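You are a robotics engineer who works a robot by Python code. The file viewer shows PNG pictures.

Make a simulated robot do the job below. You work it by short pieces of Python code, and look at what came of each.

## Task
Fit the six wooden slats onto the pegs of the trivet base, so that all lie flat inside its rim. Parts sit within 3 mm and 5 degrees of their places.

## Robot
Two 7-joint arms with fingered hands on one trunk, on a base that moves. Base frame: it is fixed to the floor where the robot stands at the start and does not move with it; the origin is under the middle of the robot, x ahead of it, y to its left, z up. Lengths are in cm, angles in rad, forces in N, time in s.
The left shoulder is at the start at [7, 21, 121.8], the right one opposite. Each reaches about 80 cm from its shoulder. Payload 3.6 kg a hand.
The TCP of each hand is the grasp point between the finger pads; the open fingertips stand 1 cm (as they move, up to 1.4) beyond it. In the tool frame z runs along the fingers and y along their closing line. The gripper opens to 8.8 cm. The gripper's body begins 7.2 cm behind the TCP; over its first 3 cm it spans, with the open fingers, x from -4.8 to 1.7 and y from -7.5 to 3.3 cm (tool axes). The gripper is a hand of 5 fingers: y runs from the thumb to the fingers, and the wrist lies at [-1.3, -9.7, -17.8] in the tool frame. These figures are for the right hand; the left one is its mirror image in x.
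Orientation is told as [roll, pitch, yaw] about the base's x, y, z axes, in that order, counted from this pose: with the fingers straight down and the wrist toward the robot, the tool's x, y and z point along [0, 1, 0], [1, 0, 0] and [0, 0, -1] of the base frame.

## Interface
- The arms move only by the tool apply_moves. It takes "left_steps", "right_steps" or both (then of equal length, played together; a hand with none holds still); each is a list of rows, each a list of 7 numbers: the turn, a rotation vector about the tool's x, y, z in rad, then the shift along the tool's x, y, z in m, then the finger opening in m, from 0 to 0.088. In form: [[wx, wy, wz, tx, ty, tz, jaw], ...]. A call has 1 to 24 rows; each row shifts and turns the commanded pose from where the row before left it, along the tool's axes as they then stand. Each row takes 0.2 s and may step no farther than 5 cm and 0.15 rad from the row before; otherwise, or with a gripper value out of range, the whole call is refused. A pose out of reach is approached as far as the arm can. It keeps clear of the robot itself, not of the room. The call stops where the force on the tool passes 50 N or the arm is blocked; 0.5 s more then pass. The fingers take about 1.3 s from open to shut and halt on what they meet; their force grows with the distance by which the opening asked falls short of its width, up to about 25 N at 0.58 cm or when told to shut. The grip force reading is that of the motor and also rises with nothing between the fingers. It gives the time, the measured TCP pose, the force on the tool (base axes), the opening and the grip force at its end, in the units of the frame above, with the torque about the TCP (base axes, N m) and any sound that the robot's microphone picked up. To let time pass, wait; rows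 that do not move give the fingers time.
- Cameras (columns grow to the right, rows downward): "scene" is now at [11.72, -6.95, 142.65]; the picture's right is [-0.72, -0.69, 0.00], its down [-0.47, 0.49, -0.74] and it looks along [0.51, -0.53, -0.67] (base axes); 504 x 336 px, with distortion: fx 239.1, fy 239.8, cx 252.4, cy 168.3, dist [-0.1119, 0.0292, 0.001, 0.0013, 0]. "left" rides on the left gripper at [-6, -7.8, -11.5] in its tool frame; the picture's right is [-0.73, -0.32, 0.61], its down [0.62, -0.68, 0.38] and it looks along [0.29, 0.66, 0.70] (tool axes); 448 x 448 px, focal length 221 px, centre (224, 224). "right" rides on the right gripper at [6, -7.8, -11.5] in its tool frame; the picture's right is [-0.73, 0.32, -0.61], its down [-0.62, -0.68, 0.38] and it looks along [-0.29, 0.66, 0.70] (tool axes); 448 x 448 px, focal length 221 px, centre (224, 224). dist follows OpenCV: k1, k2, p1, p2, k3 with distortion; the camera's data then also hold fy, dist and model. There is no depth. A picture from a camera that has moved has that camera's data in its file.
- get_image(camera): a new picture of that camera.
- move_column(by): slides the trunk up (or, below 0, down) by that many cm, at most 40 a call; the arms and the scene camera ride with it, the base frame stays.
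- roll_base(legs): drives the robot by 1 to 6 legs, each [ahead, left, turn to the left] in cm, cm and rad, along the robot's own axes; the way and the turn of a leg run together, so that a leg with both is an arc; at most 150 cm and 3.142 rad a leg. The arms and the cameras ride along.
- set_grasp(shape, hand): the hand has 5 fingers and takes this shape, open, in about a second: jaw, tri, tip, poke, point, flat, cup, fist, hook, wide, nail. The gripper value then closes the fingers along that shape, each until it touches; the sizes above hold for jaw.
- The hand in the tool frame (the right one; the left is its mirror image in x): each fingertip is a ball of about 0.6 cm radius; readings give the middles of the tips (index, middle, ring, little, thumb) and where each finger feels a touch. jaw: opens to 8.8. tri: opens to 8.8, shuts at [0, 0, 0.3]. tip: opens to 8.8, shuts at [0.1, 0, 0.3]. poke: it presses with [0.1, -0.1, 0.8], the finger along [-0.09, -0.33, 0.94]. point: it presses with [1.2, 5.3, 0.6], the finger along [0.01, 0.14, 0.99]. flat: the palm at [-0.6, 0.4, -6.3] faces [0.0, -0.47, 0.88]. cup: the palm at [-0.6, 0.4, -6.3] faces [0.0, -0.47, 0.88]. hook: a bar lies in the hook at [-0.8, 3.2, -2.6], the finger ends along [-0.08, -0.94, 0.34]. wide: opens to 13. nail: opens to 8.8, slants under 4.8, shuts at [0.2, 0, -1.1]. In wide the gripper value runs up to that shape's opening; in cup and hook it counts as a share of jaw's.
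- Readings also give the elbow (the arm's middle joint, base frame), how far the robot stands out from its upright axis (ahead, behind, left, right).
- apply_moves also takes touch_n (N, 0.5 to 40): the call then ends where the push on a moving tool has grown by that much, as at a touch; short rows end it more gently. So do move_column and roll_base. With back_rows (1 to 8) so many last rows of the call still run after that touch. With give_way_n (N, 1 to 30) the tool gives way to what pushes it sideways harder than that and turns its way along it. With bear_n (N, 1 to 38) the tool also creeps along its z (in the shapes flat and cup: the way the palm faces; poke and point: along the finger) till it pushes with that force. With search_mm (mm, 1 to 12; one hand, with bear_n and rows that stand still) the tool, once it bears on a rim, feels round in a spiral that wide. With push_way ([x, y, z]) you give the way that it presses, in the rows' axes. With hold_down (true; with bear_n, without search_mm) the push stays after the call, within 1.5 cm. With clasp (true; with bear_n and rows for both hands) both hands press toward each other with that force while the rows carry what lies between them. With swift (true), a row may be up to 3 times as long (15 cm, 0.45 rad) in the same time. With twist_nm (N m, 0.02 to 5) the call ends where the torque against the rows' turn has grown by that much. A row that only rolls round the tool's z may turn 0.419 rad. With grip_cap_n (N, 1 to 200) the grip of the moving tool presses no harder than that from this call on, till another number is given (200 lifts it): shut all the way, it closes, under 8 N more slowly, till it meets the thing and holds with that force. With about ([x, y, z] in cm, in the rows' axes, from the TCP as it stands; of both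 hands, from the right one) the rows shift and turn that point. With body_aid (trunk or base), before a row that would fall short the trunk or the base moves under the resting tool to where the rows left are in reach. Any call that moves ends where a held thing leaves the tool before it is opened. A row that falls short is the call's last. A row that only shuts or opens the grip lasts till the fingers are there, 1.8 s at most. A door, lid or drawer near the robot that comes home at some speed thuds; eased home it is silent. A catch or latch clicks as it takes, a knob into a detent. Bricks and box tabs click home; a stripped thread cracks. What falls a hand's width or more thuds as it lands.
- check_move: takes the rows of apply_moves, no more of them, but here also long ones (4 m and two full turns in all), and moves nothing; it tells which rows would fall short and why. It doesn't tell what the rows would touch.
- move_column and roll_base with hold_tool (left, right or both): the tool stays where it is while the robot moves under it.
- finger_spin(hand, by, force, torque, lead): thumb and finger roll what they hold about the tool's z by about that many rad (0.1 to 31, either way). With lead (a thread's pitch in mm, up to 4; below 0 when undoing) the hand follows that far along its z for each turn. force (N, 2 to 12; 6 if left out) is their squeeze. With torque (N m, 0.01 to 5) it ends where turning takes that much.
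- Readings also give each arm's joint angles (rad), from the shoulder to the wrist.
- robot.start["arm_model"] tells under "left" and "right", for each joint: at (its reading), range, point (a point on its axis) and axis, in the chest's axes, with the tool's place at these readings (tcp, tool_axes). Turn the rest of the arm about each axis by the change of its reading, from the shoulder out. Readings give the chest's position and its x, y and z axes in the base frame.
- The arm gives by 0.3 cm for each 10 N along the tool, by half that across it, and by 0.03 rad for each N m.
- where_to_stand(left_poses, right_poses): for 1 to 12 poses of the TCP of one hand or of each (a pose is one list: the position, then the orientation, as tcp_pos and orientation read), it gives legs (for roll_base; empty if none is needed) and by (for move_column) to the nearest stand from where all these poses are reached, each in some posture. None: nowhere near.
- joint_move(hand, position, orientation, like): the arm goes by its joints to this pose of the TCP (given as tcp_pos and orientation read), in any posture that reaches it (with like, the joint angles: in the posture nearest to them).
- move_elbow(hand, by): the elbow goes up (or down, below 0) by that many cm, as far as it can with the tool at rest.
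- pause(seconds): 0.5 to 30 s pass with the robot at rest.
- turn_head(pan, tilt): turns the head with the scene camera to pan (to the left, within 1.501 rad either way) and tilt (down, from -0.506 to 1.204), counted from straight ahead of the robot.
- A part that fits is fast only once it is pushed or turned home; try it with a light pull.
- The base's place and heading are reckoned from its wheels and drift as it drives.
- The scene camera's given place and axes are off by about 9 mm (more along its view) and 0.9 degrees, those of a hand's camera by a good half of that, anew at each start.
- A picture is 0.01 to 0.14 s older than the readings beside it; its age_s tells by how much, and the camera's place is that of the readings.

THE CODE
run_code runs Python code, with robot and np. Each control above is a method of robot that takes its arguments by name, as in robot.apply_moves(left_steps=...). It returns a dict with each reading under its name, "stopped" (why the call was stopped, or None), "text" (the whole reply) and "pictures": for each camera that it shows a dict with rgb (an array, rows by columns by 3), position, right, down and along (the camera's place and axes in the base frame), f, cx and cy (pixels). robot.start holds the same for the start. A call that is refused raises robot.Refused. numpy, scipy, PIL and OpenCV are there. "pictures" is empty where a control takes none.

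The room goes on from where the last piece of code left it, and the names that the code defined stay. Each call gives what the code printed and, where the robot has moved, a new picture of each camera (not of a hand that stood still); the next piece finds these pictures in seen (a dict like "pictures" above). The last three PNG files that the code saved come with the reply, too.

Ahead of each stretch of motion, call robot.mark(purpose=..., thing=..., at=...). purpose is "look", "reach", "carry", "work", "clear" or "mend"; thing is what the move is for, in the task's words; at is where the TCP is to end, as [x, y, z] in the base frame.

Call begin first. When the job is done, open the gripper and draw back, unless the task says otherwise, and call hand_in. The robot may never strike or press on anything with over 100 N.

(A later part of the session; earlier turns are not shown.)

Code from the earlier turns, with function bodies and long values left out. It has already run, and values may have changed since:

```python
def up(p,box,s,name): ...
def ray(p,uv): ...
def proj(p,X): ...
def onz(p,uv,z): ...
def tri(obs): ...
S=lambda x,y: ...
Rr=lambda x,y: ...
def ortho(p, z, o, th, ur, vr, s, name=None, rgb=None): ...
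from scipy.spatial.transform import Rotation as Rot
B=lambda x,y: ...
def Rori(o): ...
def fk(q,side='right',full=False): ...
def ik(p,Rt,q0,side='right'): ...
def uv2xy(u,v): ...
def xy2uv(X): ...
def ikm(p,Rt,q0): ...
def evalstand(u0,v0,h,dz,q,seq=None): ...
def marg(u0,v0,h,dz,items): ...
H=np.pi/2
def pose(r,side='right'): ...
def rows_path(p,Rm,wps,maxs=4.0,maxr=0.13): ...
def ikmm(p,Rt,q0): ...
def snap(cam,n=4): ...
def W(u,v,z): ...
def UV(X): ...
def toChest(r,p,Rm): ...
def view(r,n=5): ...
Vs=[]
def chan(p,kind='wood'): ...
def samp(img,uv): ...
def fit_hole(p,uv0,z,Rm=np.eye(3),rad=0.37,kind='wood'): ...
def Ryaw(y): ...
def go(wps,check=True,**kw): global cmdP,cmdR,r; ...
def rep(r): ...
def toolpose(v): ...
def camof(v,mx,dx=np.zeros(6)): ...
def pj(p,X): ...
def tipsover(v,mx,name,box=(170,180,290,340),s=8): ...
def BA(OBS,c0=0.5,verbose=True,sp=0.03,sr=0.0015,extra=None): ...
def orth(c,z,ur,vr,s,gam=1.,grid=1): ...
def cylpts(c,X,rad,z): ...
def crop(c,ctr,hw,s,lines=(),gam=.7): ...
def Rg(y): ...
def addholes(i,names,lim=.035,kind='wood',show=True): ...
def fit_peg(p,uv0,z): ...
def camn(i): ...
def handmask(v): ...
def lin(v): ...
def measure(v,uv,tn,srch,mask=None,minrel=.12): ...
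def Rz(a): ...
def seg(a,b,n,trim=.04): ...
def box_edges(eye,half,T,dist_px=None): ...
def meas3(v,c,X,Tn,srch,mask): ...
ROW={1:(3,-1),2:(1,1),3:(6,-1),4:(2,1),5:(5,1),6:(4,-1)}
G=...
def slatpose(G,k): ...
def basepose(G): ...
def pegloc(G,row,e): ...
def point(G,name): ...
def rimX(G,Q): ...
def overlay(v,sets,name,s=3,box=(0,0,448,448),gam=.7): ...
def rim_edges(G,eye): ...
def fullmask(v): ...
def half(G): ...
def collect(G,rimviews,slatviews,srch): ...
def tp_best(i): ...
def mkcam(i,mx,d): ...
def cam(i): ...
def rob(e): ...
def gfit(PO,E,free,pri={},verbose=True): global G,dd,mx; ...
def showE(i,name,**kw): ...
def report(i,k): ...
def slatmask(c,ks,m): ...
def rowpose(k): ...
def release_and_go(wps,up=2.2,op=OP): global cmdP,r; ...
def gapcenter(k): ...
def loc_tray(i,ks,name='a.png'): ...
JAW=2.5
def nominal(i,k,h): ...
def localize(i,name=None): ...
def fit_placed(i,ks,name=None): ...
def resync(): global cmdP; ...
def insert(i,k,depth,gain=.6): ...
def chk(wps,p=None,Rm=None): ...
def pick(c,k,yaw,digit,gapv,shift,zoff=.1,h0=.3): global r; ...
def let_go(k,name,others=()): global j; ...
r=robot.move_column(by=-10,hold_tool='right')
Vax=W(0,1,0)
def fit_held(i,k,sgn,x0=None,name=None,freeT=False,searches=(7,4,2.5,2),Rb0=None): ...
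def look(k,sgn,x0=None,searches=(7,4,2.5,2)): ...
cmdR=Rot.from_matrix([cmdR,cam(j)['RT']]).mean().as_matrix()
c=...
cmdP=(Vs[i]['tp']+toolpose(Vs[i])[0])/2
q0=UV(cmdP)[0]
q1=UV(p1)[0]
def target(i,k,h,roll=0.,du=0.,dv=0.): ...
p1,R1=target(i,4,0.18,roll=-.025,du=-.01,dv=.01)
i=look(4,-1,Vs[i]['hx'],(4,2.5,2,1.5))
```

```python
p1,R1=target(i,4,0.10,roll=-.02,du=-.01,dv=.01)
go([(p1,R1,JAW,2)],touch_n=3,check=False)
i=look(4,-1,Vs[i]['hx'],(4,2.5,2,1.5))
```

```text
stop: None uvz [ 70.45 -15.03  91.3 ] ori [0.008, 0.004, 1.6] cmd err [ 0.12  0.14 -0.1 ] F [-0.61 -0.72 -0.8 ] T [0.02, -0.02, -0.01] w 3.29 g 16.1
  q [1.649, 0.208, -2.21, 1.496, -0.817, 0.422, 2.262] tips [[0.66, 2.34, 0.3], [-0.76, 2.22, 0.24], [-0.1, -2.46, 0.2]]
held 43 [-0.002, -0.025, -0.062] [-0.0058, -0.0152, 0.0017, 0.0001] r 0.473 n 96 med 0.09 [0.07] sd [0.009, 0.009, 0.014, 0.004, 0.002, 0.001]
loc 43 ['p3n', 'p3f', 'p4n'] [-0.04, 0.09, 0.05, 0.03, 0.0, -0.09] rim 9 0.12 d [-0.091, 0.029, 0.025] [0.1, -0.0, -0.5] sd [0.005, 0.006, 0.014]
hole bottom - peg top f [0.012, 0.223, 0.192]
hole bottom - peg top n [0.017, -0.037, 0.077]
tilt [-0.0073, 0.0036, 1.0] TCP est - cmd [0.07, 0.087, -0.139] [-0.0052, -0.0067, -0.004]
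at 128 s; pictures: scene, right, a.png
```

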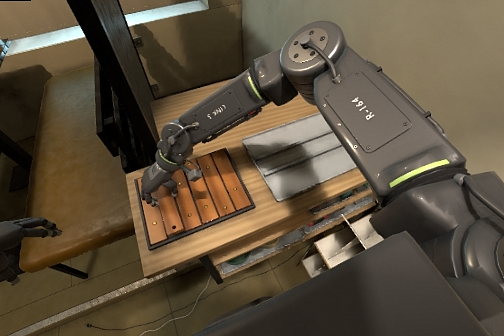

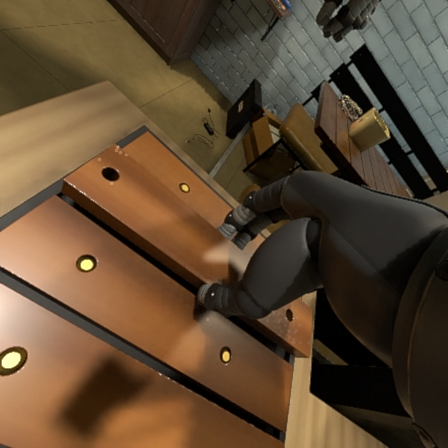

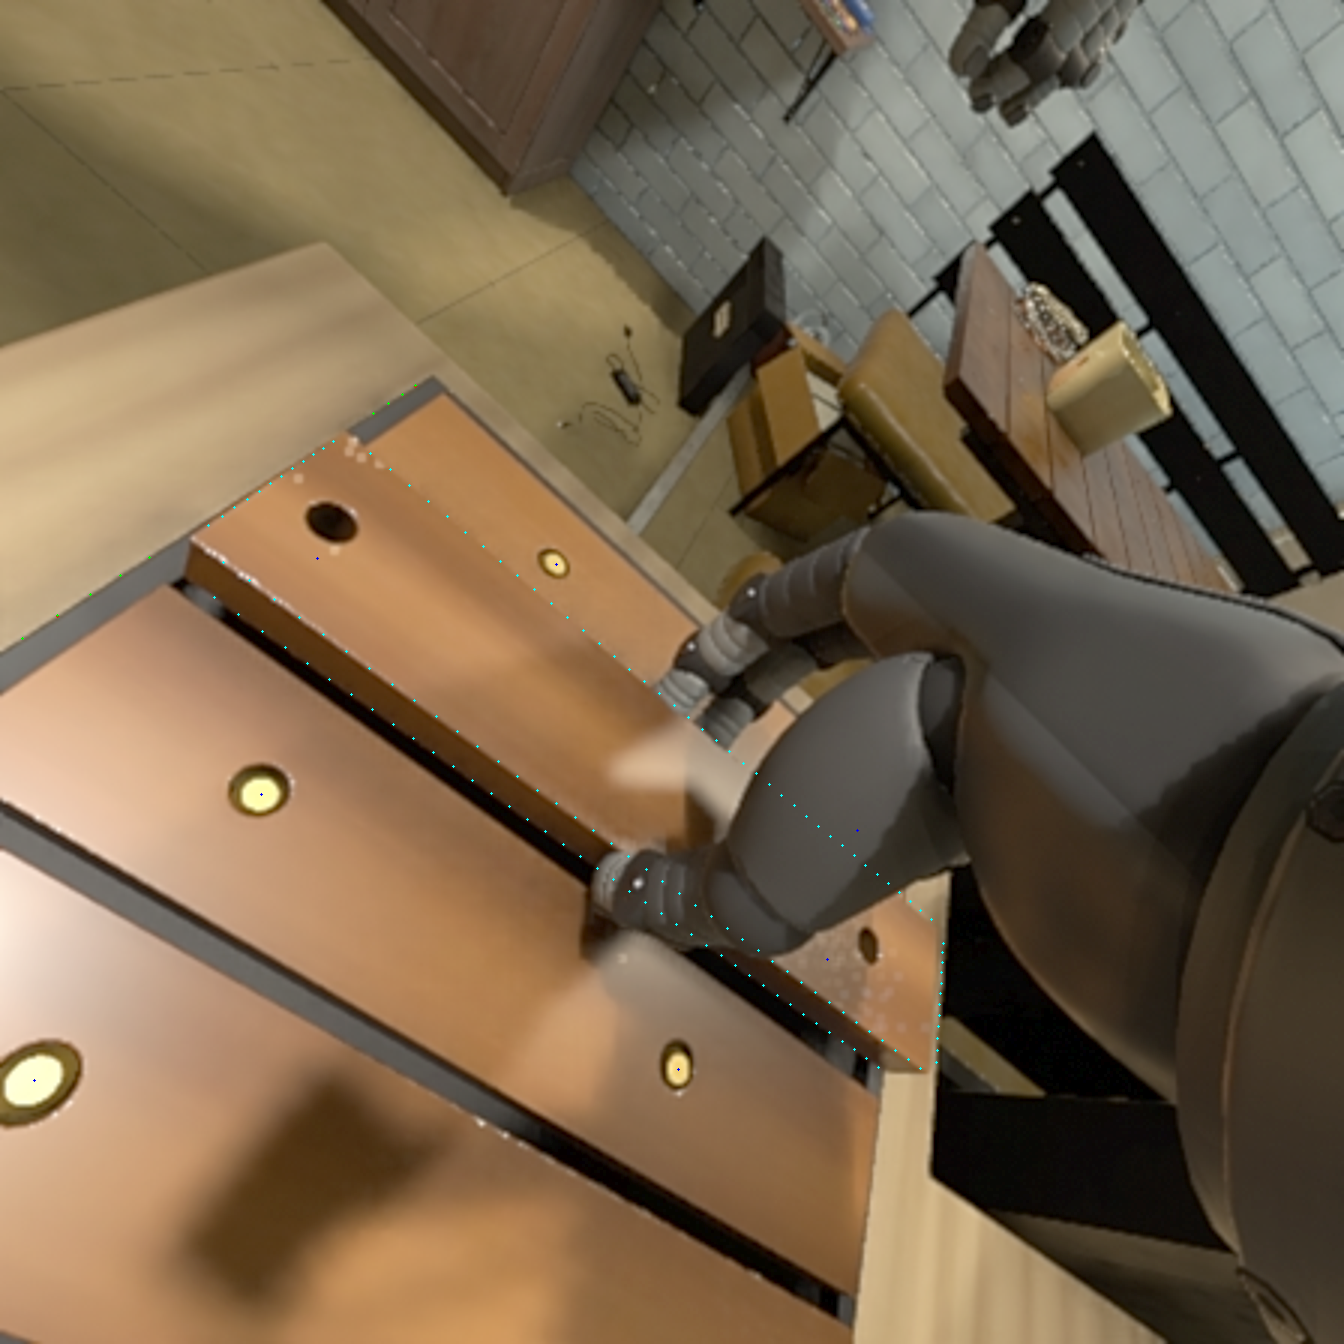

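```python
R1=Rz(-.011)@Rot.from_rotvec(0.006*Vax).as_matrix()@cmdR
print('far end dz',((R1@cmdR.T)@W(8,0,0))[2])
p1=cmdP+W(-.03,-.075,-.06)
go([(p1,R1,JAW,3),(p1-[0,0,.36],R1,JAW,3),(p1-[0,0,.36],R1,JAW,2)],touch_n=4,check=False);print(UV(np.array(r.get('right_mean force',[0,0,0]))))
i=look(4,-1,Vs[i]['hx'],(4,2.5,2,1.5))
```

```text
far end dz -0.04799971200051849
stop: None uvz [ 70.4  -15.18  91.  ] ori [0.018, -0.001, 1.59] cmd err [0.1  0.07 0.02] F [-0.63  0.32 -0.2 ] T [0.02, -0.01, -0.01] w 3.32 g 16.1
  q [1.641, 0.213, -2.21, 1.491, -0.812, 0.422, 2.26] tips [[0.66, 2.34, 0.3], [-0.76, 2.22, 0.24], [-0.1, -2.46, 0.2]]
[[-0.1  -0.06 -0.62]]
held 44 [-0.012, 0.004, -0.003] [-0.0078, -0.0017, -0.0055, -0.0004] r 0.470 n 91 med 0.09 [0.05] sd [0.009, 0.009, 0.014, 0.004, 0.002, 0.001]
loc 44 ['p1n', 'p3n', 'p3f', 'p4n'] [0.02, -0.04, -0.06, 0.12, 0.02, 0.05, 0.02, -0.07] rim 9 0.08 d [-0.04, -0.027, 0.019] [0.4, -0.1, -0.1] sd [0.004, 0.005, 0.011]
hole bottom - peg top f [-0.033, 0.088, -0.298]
hole bottom - peg top n [-0.027, -0.14, -0.048]
tilt [0.0157, -0.0022, 0.9999] TCP est - cmd [0.076, 0.004, 0.013] [-0.0007, -0.0046, -0.0023]
at 130 s; pictures: scene, a.png
```

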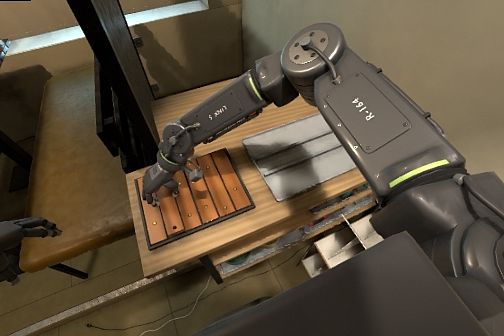

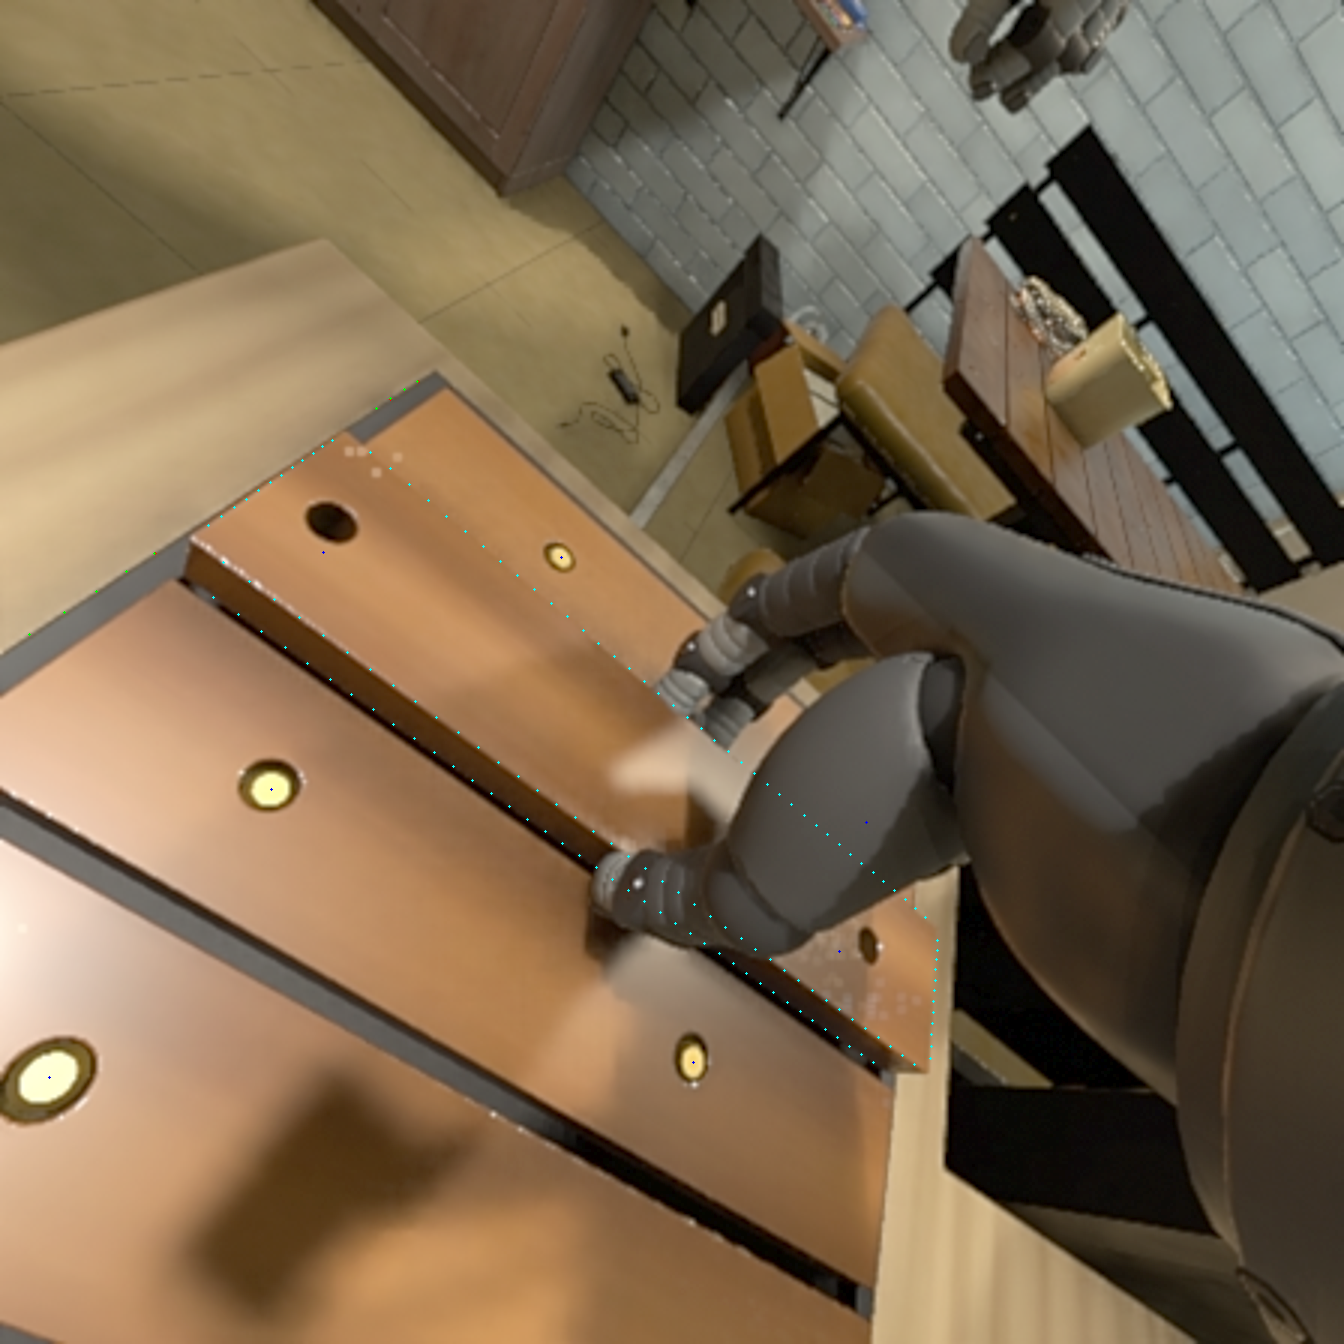

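```python
Ra=Rz(-.012)@cmdR;Rb_=Rot.from_rotvec(-0.014*Vax).as_matrix()@Ra
p1=cmdP+W(0,.04,0)
go([(p1,Ra,JAW,2),(p1-[0,0,.13],Rb_,JAW,2),(p1-[0,0,.13],Rb_,JAW,2)],touch_n=4,check=False);print(UV(np.array(r.get('right_mean force',[0,0,0]))))
i=look(4,-1,Vs[i]['hx'],(4,2.5,2,1.5))
```

```text
stop: stopped in row 6 (right hand): the force on the tool changed by as much as was asked; the commanded pose now lies on the row's line, as far along as the tool got uvz [ 70.47 -15.21  90.94] ori [0.012, 0.003, 1.575] cmd err [ 0.17 -0.    0.09] F [ 0.34 -0.41 -0.7 ] T [-0.03, -0.03, -0.01] w 3.32 g 16.3
  q [1.649, 0.209, -2.218, 1.503, -0.841, 0.401, 2.306] tips [[0.66, 2.34, 0.3], [-0.72, 2.44, 0.28], [0.02, -2.4, 0.26]]
[[1.69 0.33 1.14]]
held 45 [0.033, 0.043, 0.001] [-0.0013, 0.0096, 0.0011, -0.0002] r 0.468 n 83 med 0.08 [0.05] sd [0.01, 0.01, 0.014, 0.004, 0.002, 0.002]
loc 45 ['p1n', 'p3n', 'p3f', 'p4n'] [0.03, 0.01, -0.08, 0.09, 0.06, 0.04, 0.01, -0.11] rim 9 0.06 d [-0.019, 0.03, -0.0] [0.1, -0.4, -0.9] sd [0.004, 0.005, 0.011]
hole bottom - peg top f [-0.046, 0.03, -0.44]
hole bottom - peg top n [-0.043, 0.17, -0.124]
tilt [0.0198, 0.007, 0.9998] TCP est - cmd [0.112, 0.045, 0.035] [-0.0014, 0.0028, -0.0066]
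at 131 s; pictures: scene, a.png
```

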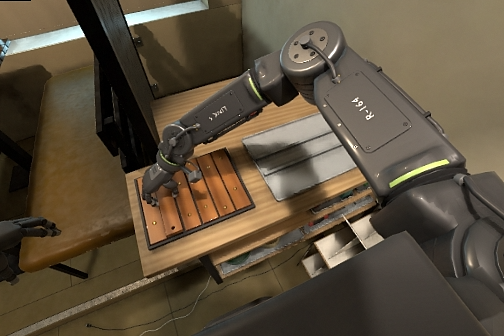

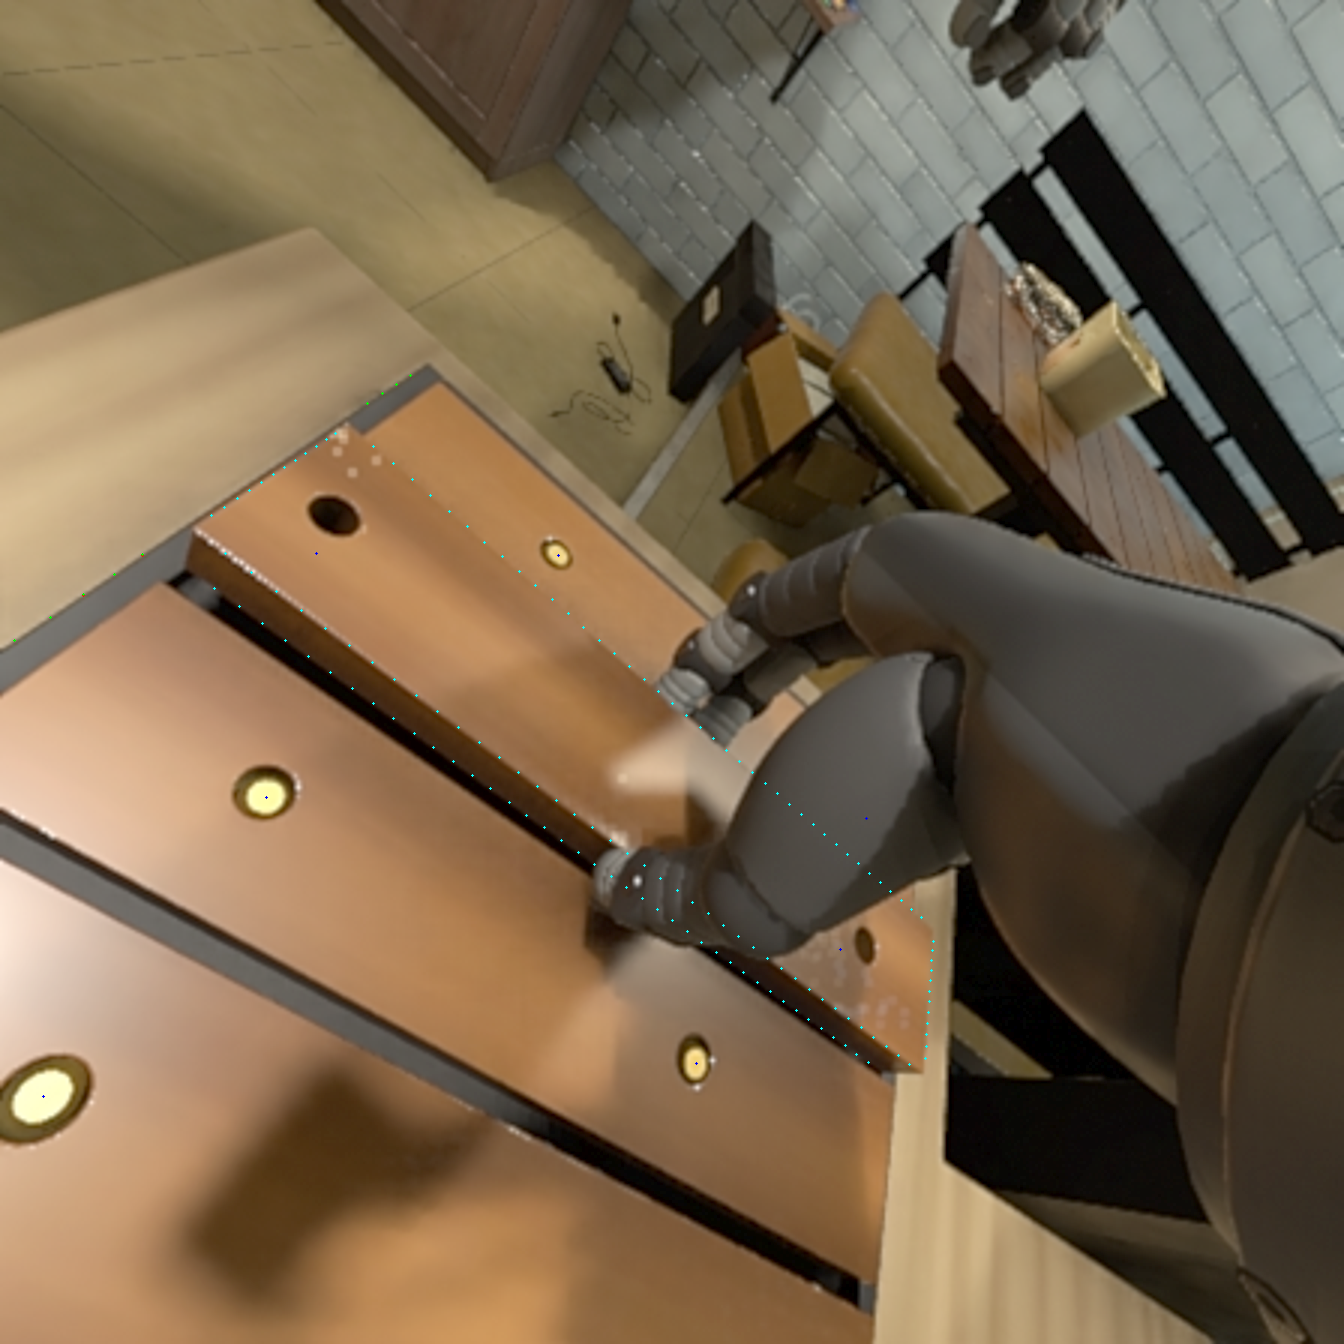

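```python
resync()
Rb_=Rot.from_rotvec(-0.014*Vax).as_matrix()@Rz(.006)@cmdR
p1=cmdP+W(.03,-.04,0)
go([(p1,Rb_,JAW,3),(p1,Rb_,JAW,2)],touch_n=6,check=False);print(UV(np.array(r.get('right_mean force',[0,0,0]))))
i=look(4,-1,Vs[i]['hx'],(4,2.5,2,1.5))
```

```text
stop: None uvz [ 70.48 -15.15  90.95] ori [-0.003, 0.002, 1.583] cmd err [0.04 0.05 0.06] F [-1.5  -1.54 -0.5 ] T [-0.01, 0.01, -0.02] w 3.32 g 16.4
  q [1.653, 0.208, -2.222, 1.508, -0.848, 0.391, 2.302] tips [[0.66, 2.34, 0.3], [-0.64, 2.35, 0.34], [0.02, -2.4, 0.26]]
[[-0.29 -0.75 -0.21]]
held 46 [0.045, 0.039, -0.002] [-0.0003, 0.0164, 0.0078, -0.0002] r 0.472 n 95 med 0.07 [0.04] sd [0.009, 0.009, 0.013, 0.004, 0.002, 0.001]
loc 46 ['p1n', 'p3n', 'p3f', 'p4n'] [0.07, -0.01, -0.15, 0.12, 0.07, 0.07, 0.02, -0.15] rim 12 0.07 d [-0.06, 0.027, 0.045] [0.3, -0.3, -1.1] sd [0.005, 0.005, 0.011]
hole bottom - peg top f [-0.035, 0.093, -0.374]
hole bottom - peg top n [-0.035, 0.211, -0.159]
tilt [0.0135, 0.007, 0.9999] TCP est - cmd [-0.017, 0.097, 0.018] [0.0002, 0.0032, -0.0045]
at 133 s; pictures: scene, a.png
```

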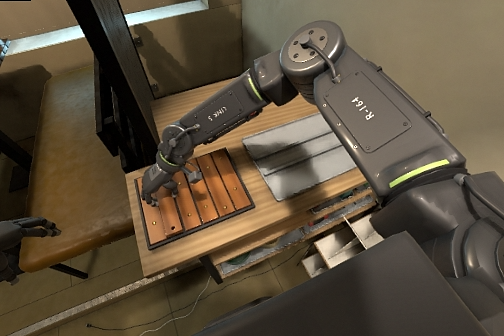

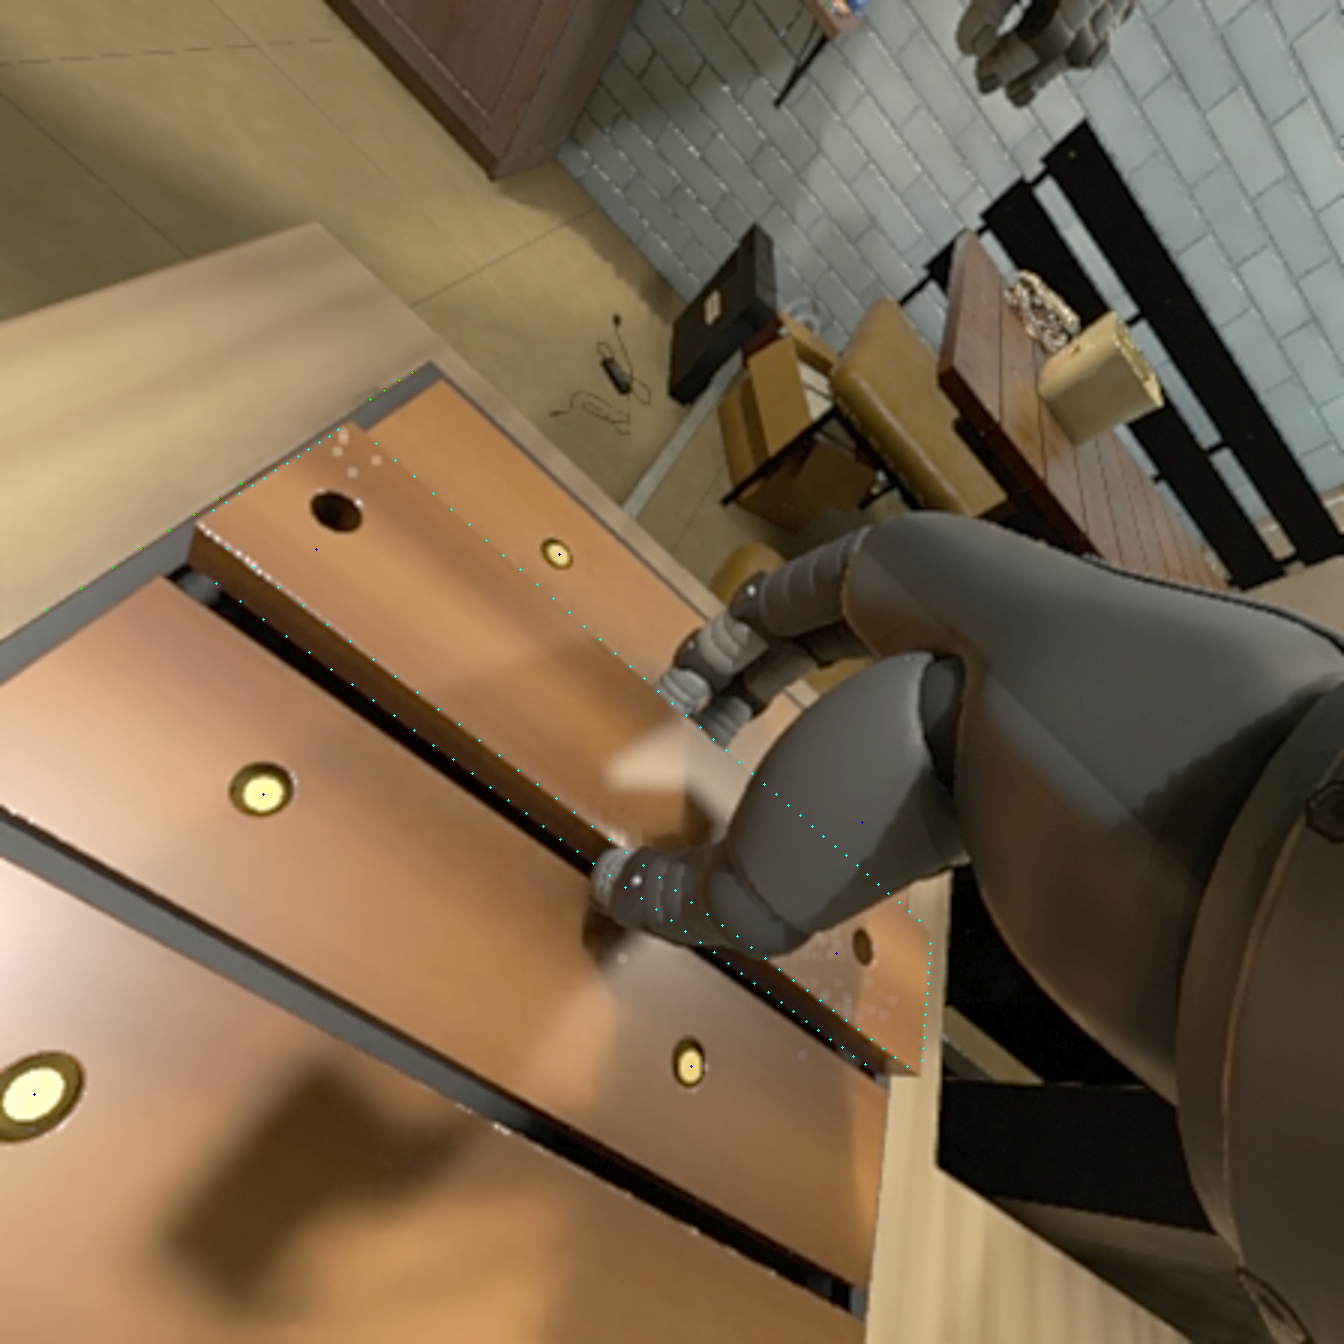

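```python
Rb_=Rot.from_rotvec(-0.006*Vax).as_matrix()@Rz(.004)@cmdR
p1=cmdP+W(0.0,-.14,0)
go([(p1,Rb_,JAW,3),(p1,Rb_,JAW,2)],touch_n=6,check=False);print(UV(np.array(r.get('right_mean force',[0,0,0]))))
i=look(4,-1,Vs[i]['hx'],(4,2.5,2,1.5))
```

```text
stop: None uvz [ 70.28 -15.35  90.87] ori [-0.01, 0.005, 1.585] cmd err [-0.16 -0.01 -0.02] F [ 0.35  0.53 -0.7 ] T [0.0, -0.02, -0.02] w 3.32 g 16.6
  q [1.663, 0.209, -2.232, 1.522, -0.853, 0.379, 2.309] tips [[0.66, 2.34, 0.3], [-0.68, 2.33, 0.32], [0.02, -2.4, 0.26]]
[[ 0.13  0.64 -0.96]]
held 47 [0.018, 0.049, -0.006] [-0.0017, 0.021, -0.0011, -0.0002] r 0.471 n 78 med 0.08 [0.05] sd [0.009, 0.01, 0.014, 0.004, 0.002, 0.001]
loc 47 ['p1n', 'p3n', 'p3f', 'p4n'] [0.05, -0.01, -0.1, 0.09, 0.04, 0.07, 0.05, -0.08] rim 11 0.05 d [0.024, 0.025, 0.03] [0.3, -0.2, -0.6] sd [0.004, 0.005, 0.011]
hole bottom - peg top f [-0.069, -0.025, -0.321]
hole bottom - peg top n [-0.068, -0.066, -0.152]
tilt [0.0105, 0.0088, 0.9999] TCP est - cmd [-0.08, 0.039, 0.046] [-0.0031, 0.0026, -0.0075]
at 134 s; pictures: scene, a.png
```

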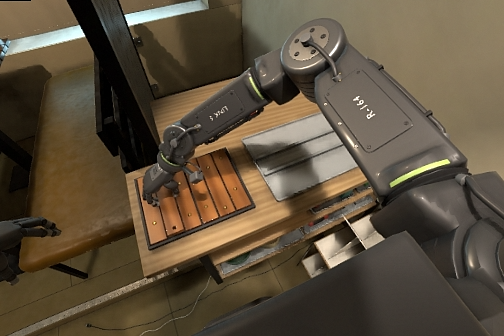

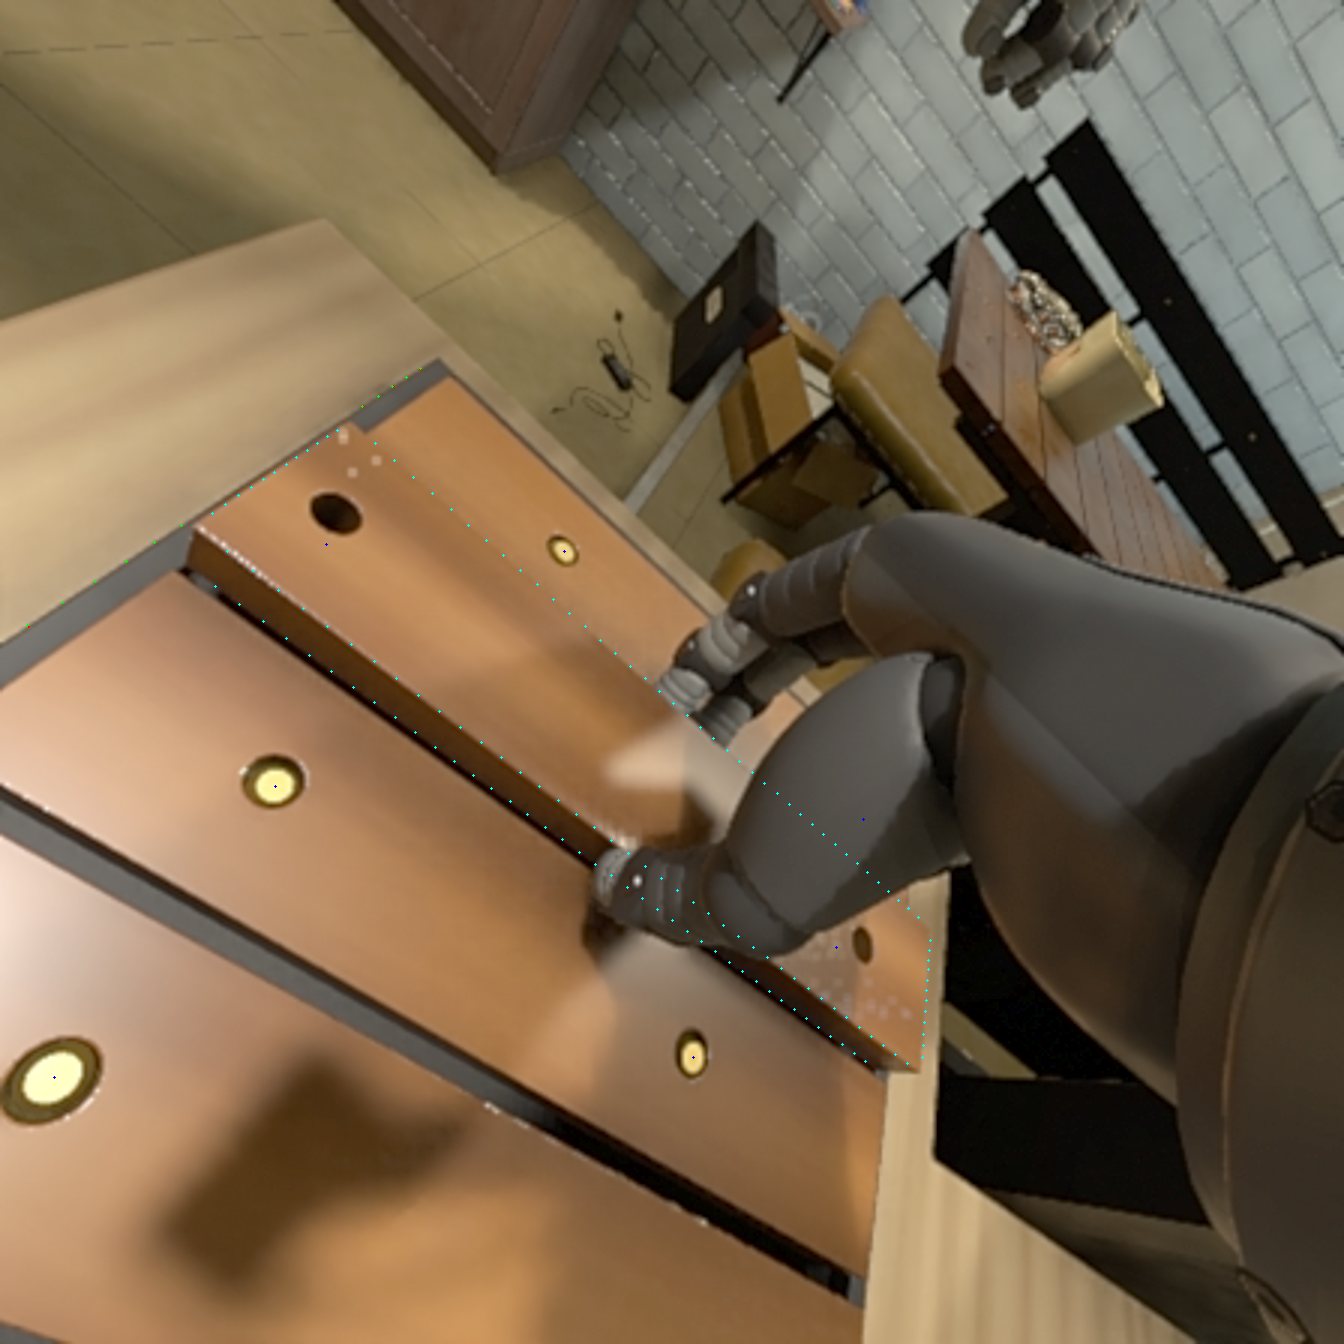

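```python
let_go(4,'fourth wooden slat',[1,2])
L=snap('left',8);up(L,(200,10,370,200),7,'c.png')
```

```text
stop: None uvz [ 70.4  -16.62  94.44] ori [-0.008, 0.005, 1.585] cmd err [0.04 0.18 0.01] F [-0.25 -0.19  0.2 ] T [-0.01, 0.01, 0.01] w 4.87 g 0.1
  q [1.747, 0.264, -2.225, 1.597, -0.834, 0.412, 2.323] tips [[0.81, 3.08, 0.3], [-0.71, 3.11, 0.41], [0.02, -3.18, 0.28]]
loc 48 ['p2n', 'p3n', 'p3f', 'p4n'] [-0.03, 0.04, -0.05, 0.06, 0.08, 0.05, 0.02, -0.45] rim 21 0.06 d [0.01, -0.019, -0.007] [-0.4, -0.4, -0.4] sd [0.008, 0.01, 0.016]
slat 4 row 2 off [0.02, -0.04, 0.08] deg [-1.2, -0.1, -0.3] n 97 med 0.10
slat 1 row 3 off [-0.05, 0.04, 0.05] deg [-0.3, -0.8, -0.3] n 87 med 0.09
slat 2 row 1 off [-0.03, 0.01, -0.02] deg [-0.2, 0.0, -0.0] n 81 med 0.04
at 136 s; pictures: scene, right, b.png, c.png
```

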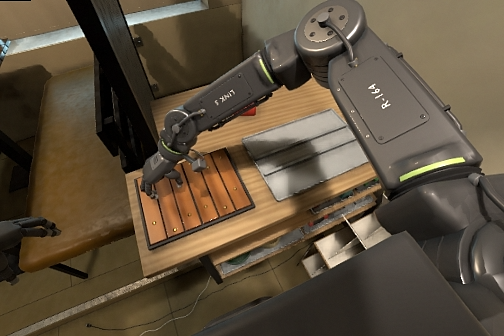

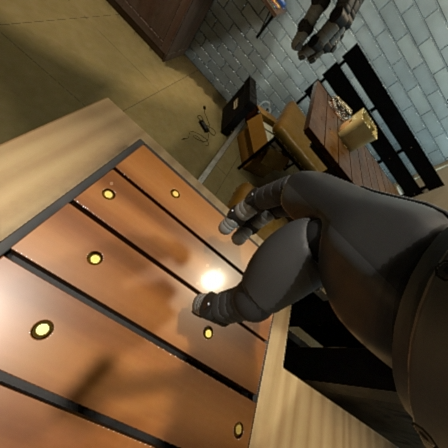

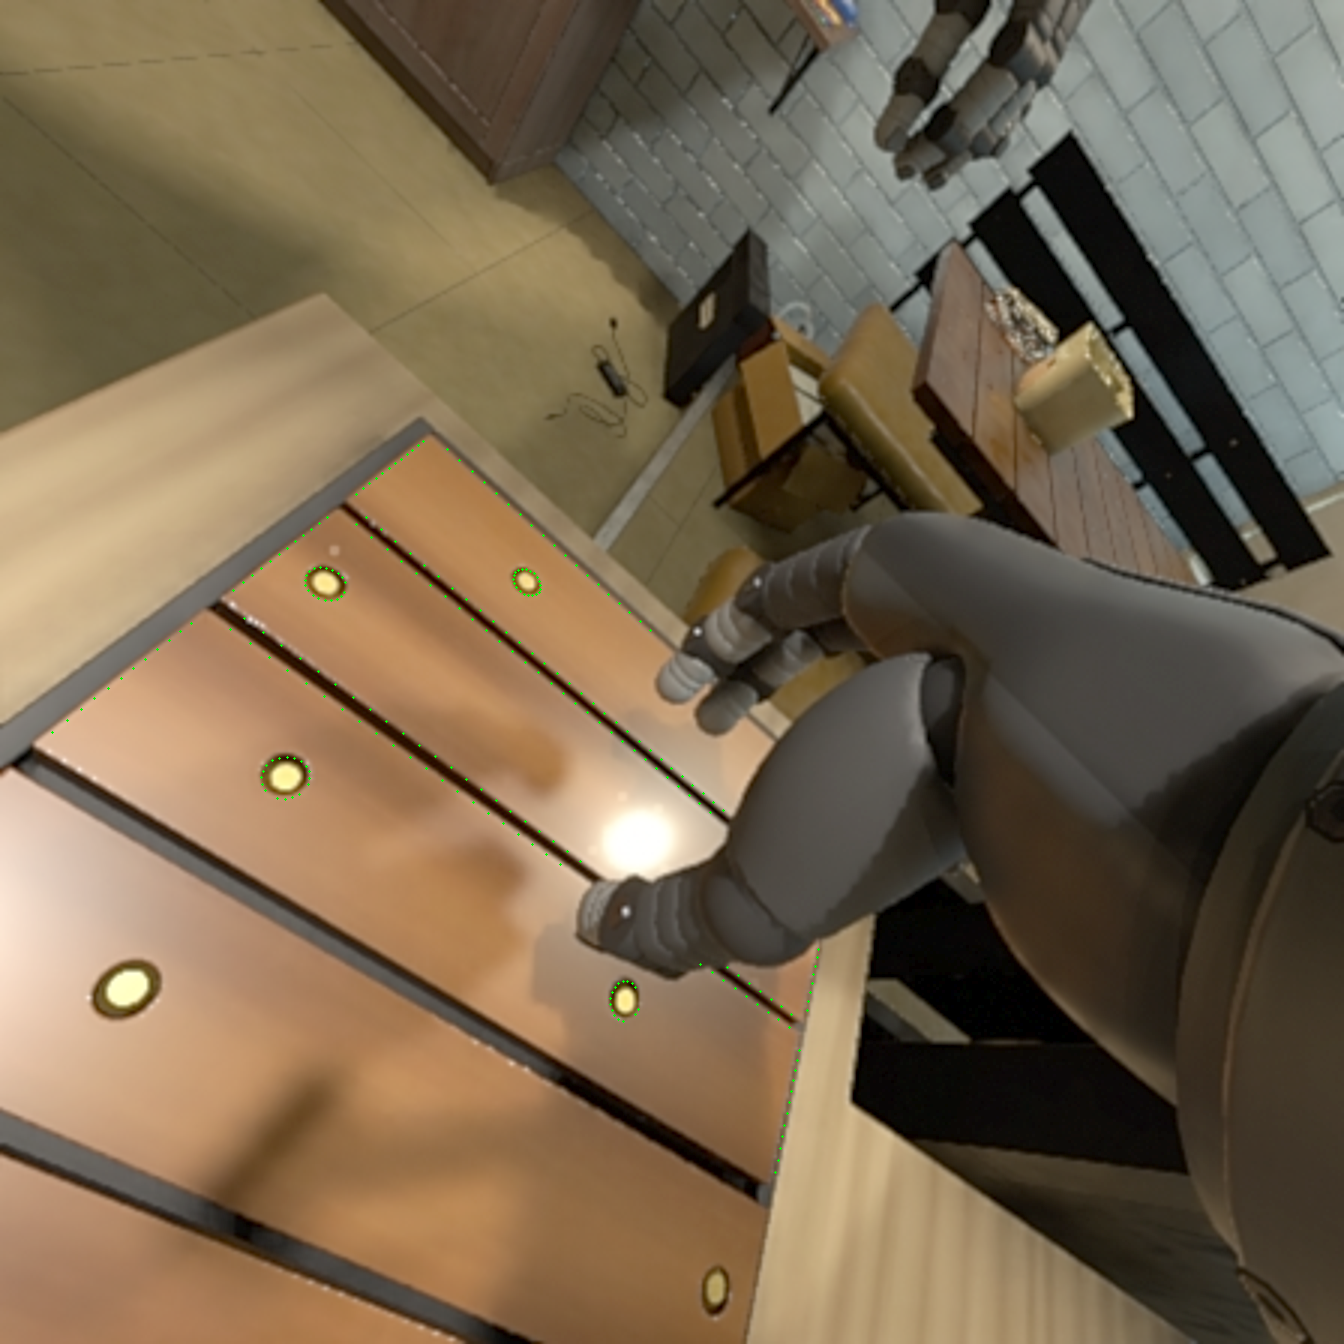

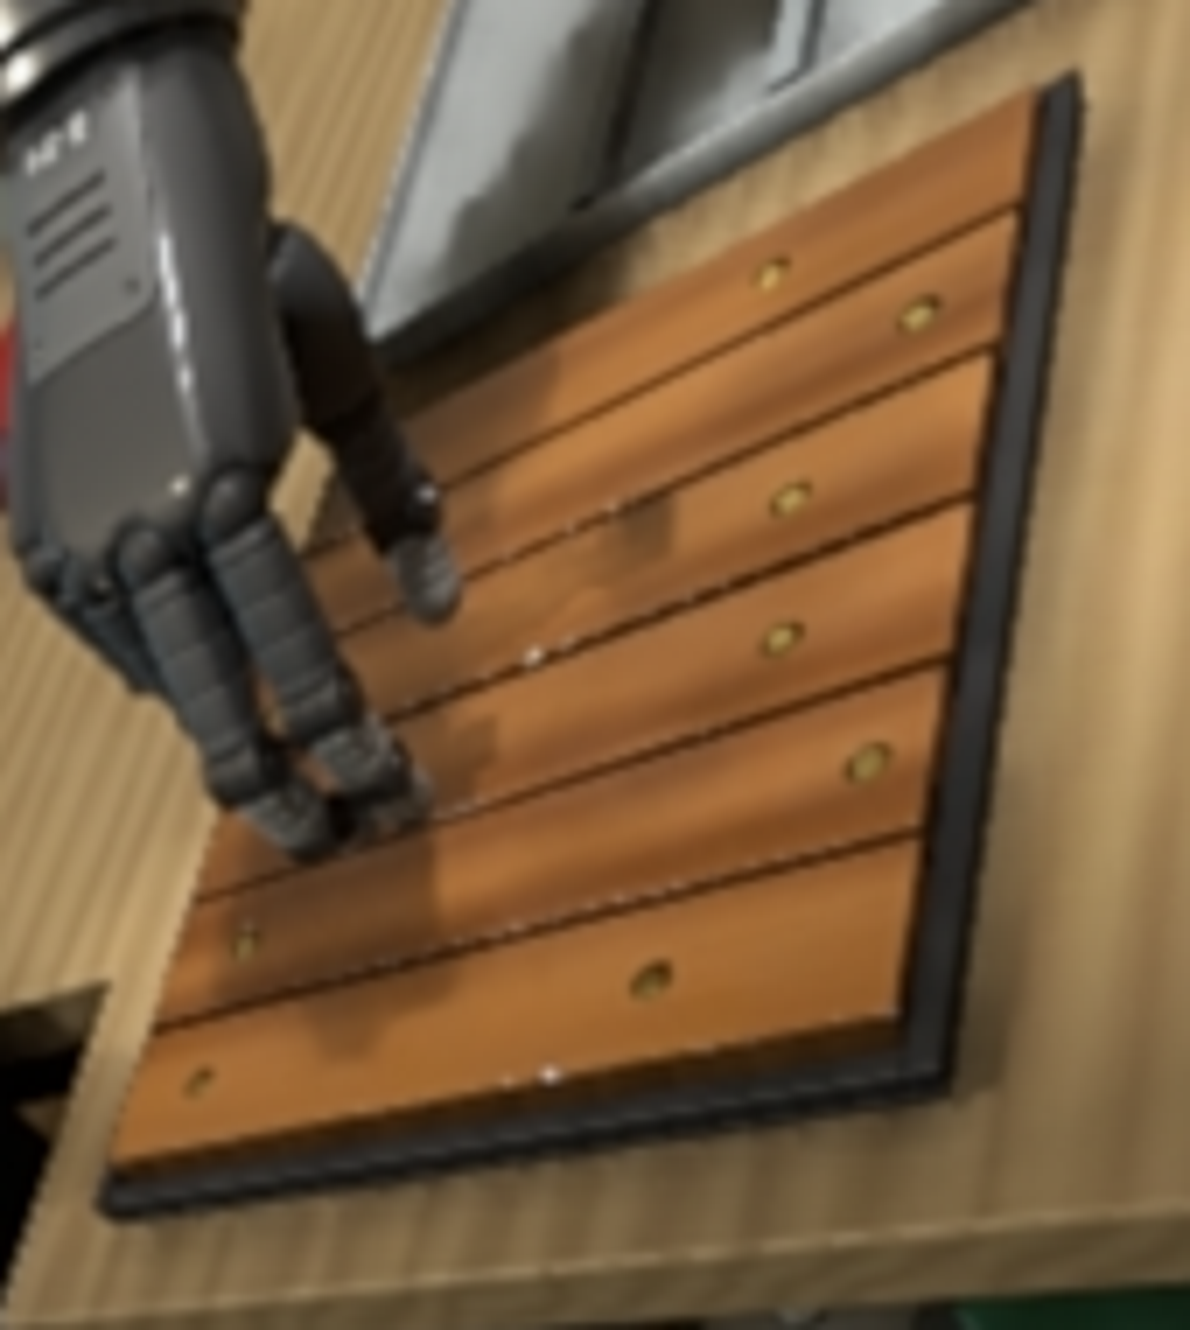

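```python
e=W(62,-38,107)
robot.mark(purpose='clear',thing='trivet',at=[float(a) for a in e])
if go([(W(68,-22,100),Rg(1.3),7.0,3),(e,Rg(.75),8.8,5)]):
    Vs.append(view(r));j=len(Vs)-1;localize(j);fit_placed(j,[2,4,1,6,5,3],'b.png')
    Sc=snap('scene',6);up(Sc,(115,75,395,265),5,'a.png')
    L=snap('left',8);up(L,(200,10,370,200),7,'c.png')
```

```text
NOT MOVED right hand would fall short: row 5, 6, 7, 8 (row 5: joint 3, 7 at its end (1 is at the shoulder); short by 3.7 cm and 0.122 rad; another posture of the arm reaches the last pose; with body_aid the robot looks for a place from which the rows are in reach)
right fingertips at the last pose, as now bent (base frame): [[49.5, -53.4, 106.8], [50.2, -54.7, 106.7], [47.4, -57.6, 111.8], [47.7, -58.5, 112.3], [44.3, -56.7, 106.8]]
at 136 s; pictures: scene
```

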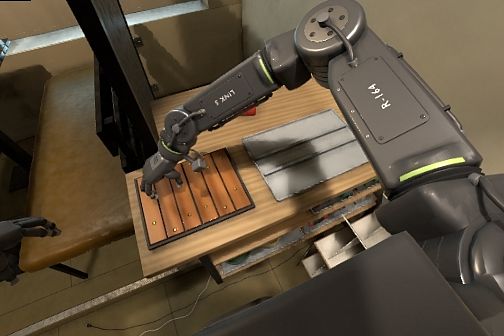

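```python
e=W(63,-38,105)
wps=[(W(68.5,-22,99.5),Rg(H),7.0,3),(e,Rg(H),8.8,5)]
robot.mark(purpose='clear',thing='trivet',at=[float(a) for a in e])
if go(wps):
    Vs.append(view(r));j=len(Vs)-1;localize(j);fit_placed(j,[2,4,1,6,5,3],'b.png')
    Sc=snap('scene',6);up(Sc,(115,75,395,265),5,'a.png')
    L=snap('left',8);up(L,(200,10,370,200),7,'c.png')
```

```text
stop: None uvz [ 62.94 -38.09 105.01] ori [-0.001, -0.004, 1.565] cmd err [-0.06 -0.09  0.01] F [0.1  0.03 0.  ] T [0.0, 0.01, 0.02] w 8.57 g 0.0
  q [2.065, 1.112, -2.206, 2.122, -0.97, 0.824, 2.239] tips [[0.82, 4.95, 0.24], [-0.7, 5.0, 0.38], [-0.03, -5.11, 0.1]]
loc 49 [] [] rim 46 0.06 d [-0.041, 0.045, 0.016] [0.7, 0.1, 0.5] sd [0.028, 0.028, 0.047]
slat 2 row 1 off [-0.0, -0.0, 0.25] deg [5.4, -0.0, 0.1] n 54 med 0.25
slat 4 row 2 off [0.0, -0.0, 0.18] deg [3.2, 0.2, 0.0] n 45 med 0.17
slat 1 row 3 off [-0.0, 0.0, 0.0] deg [-0.6, 0.1, -0.0] n 44 med 0.05
slat 6 row 4 off [-0.0, 0.0, -0.07] deg [-0.5, 0.1, -0.0] n 62 med 0.04
slat 5 row 5 off [-0.0, 0.0, -0.07] deg [-0.3, -0.1, -0.0] n 69 med 0.05
slat 3 row 6 off [0.01, -0.01, 0.02] deg [-0.4, -0.7, -0.1] n 47 med 0.10
at 138 s; pictures: scene, right, b.png, a.png, c.png
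```

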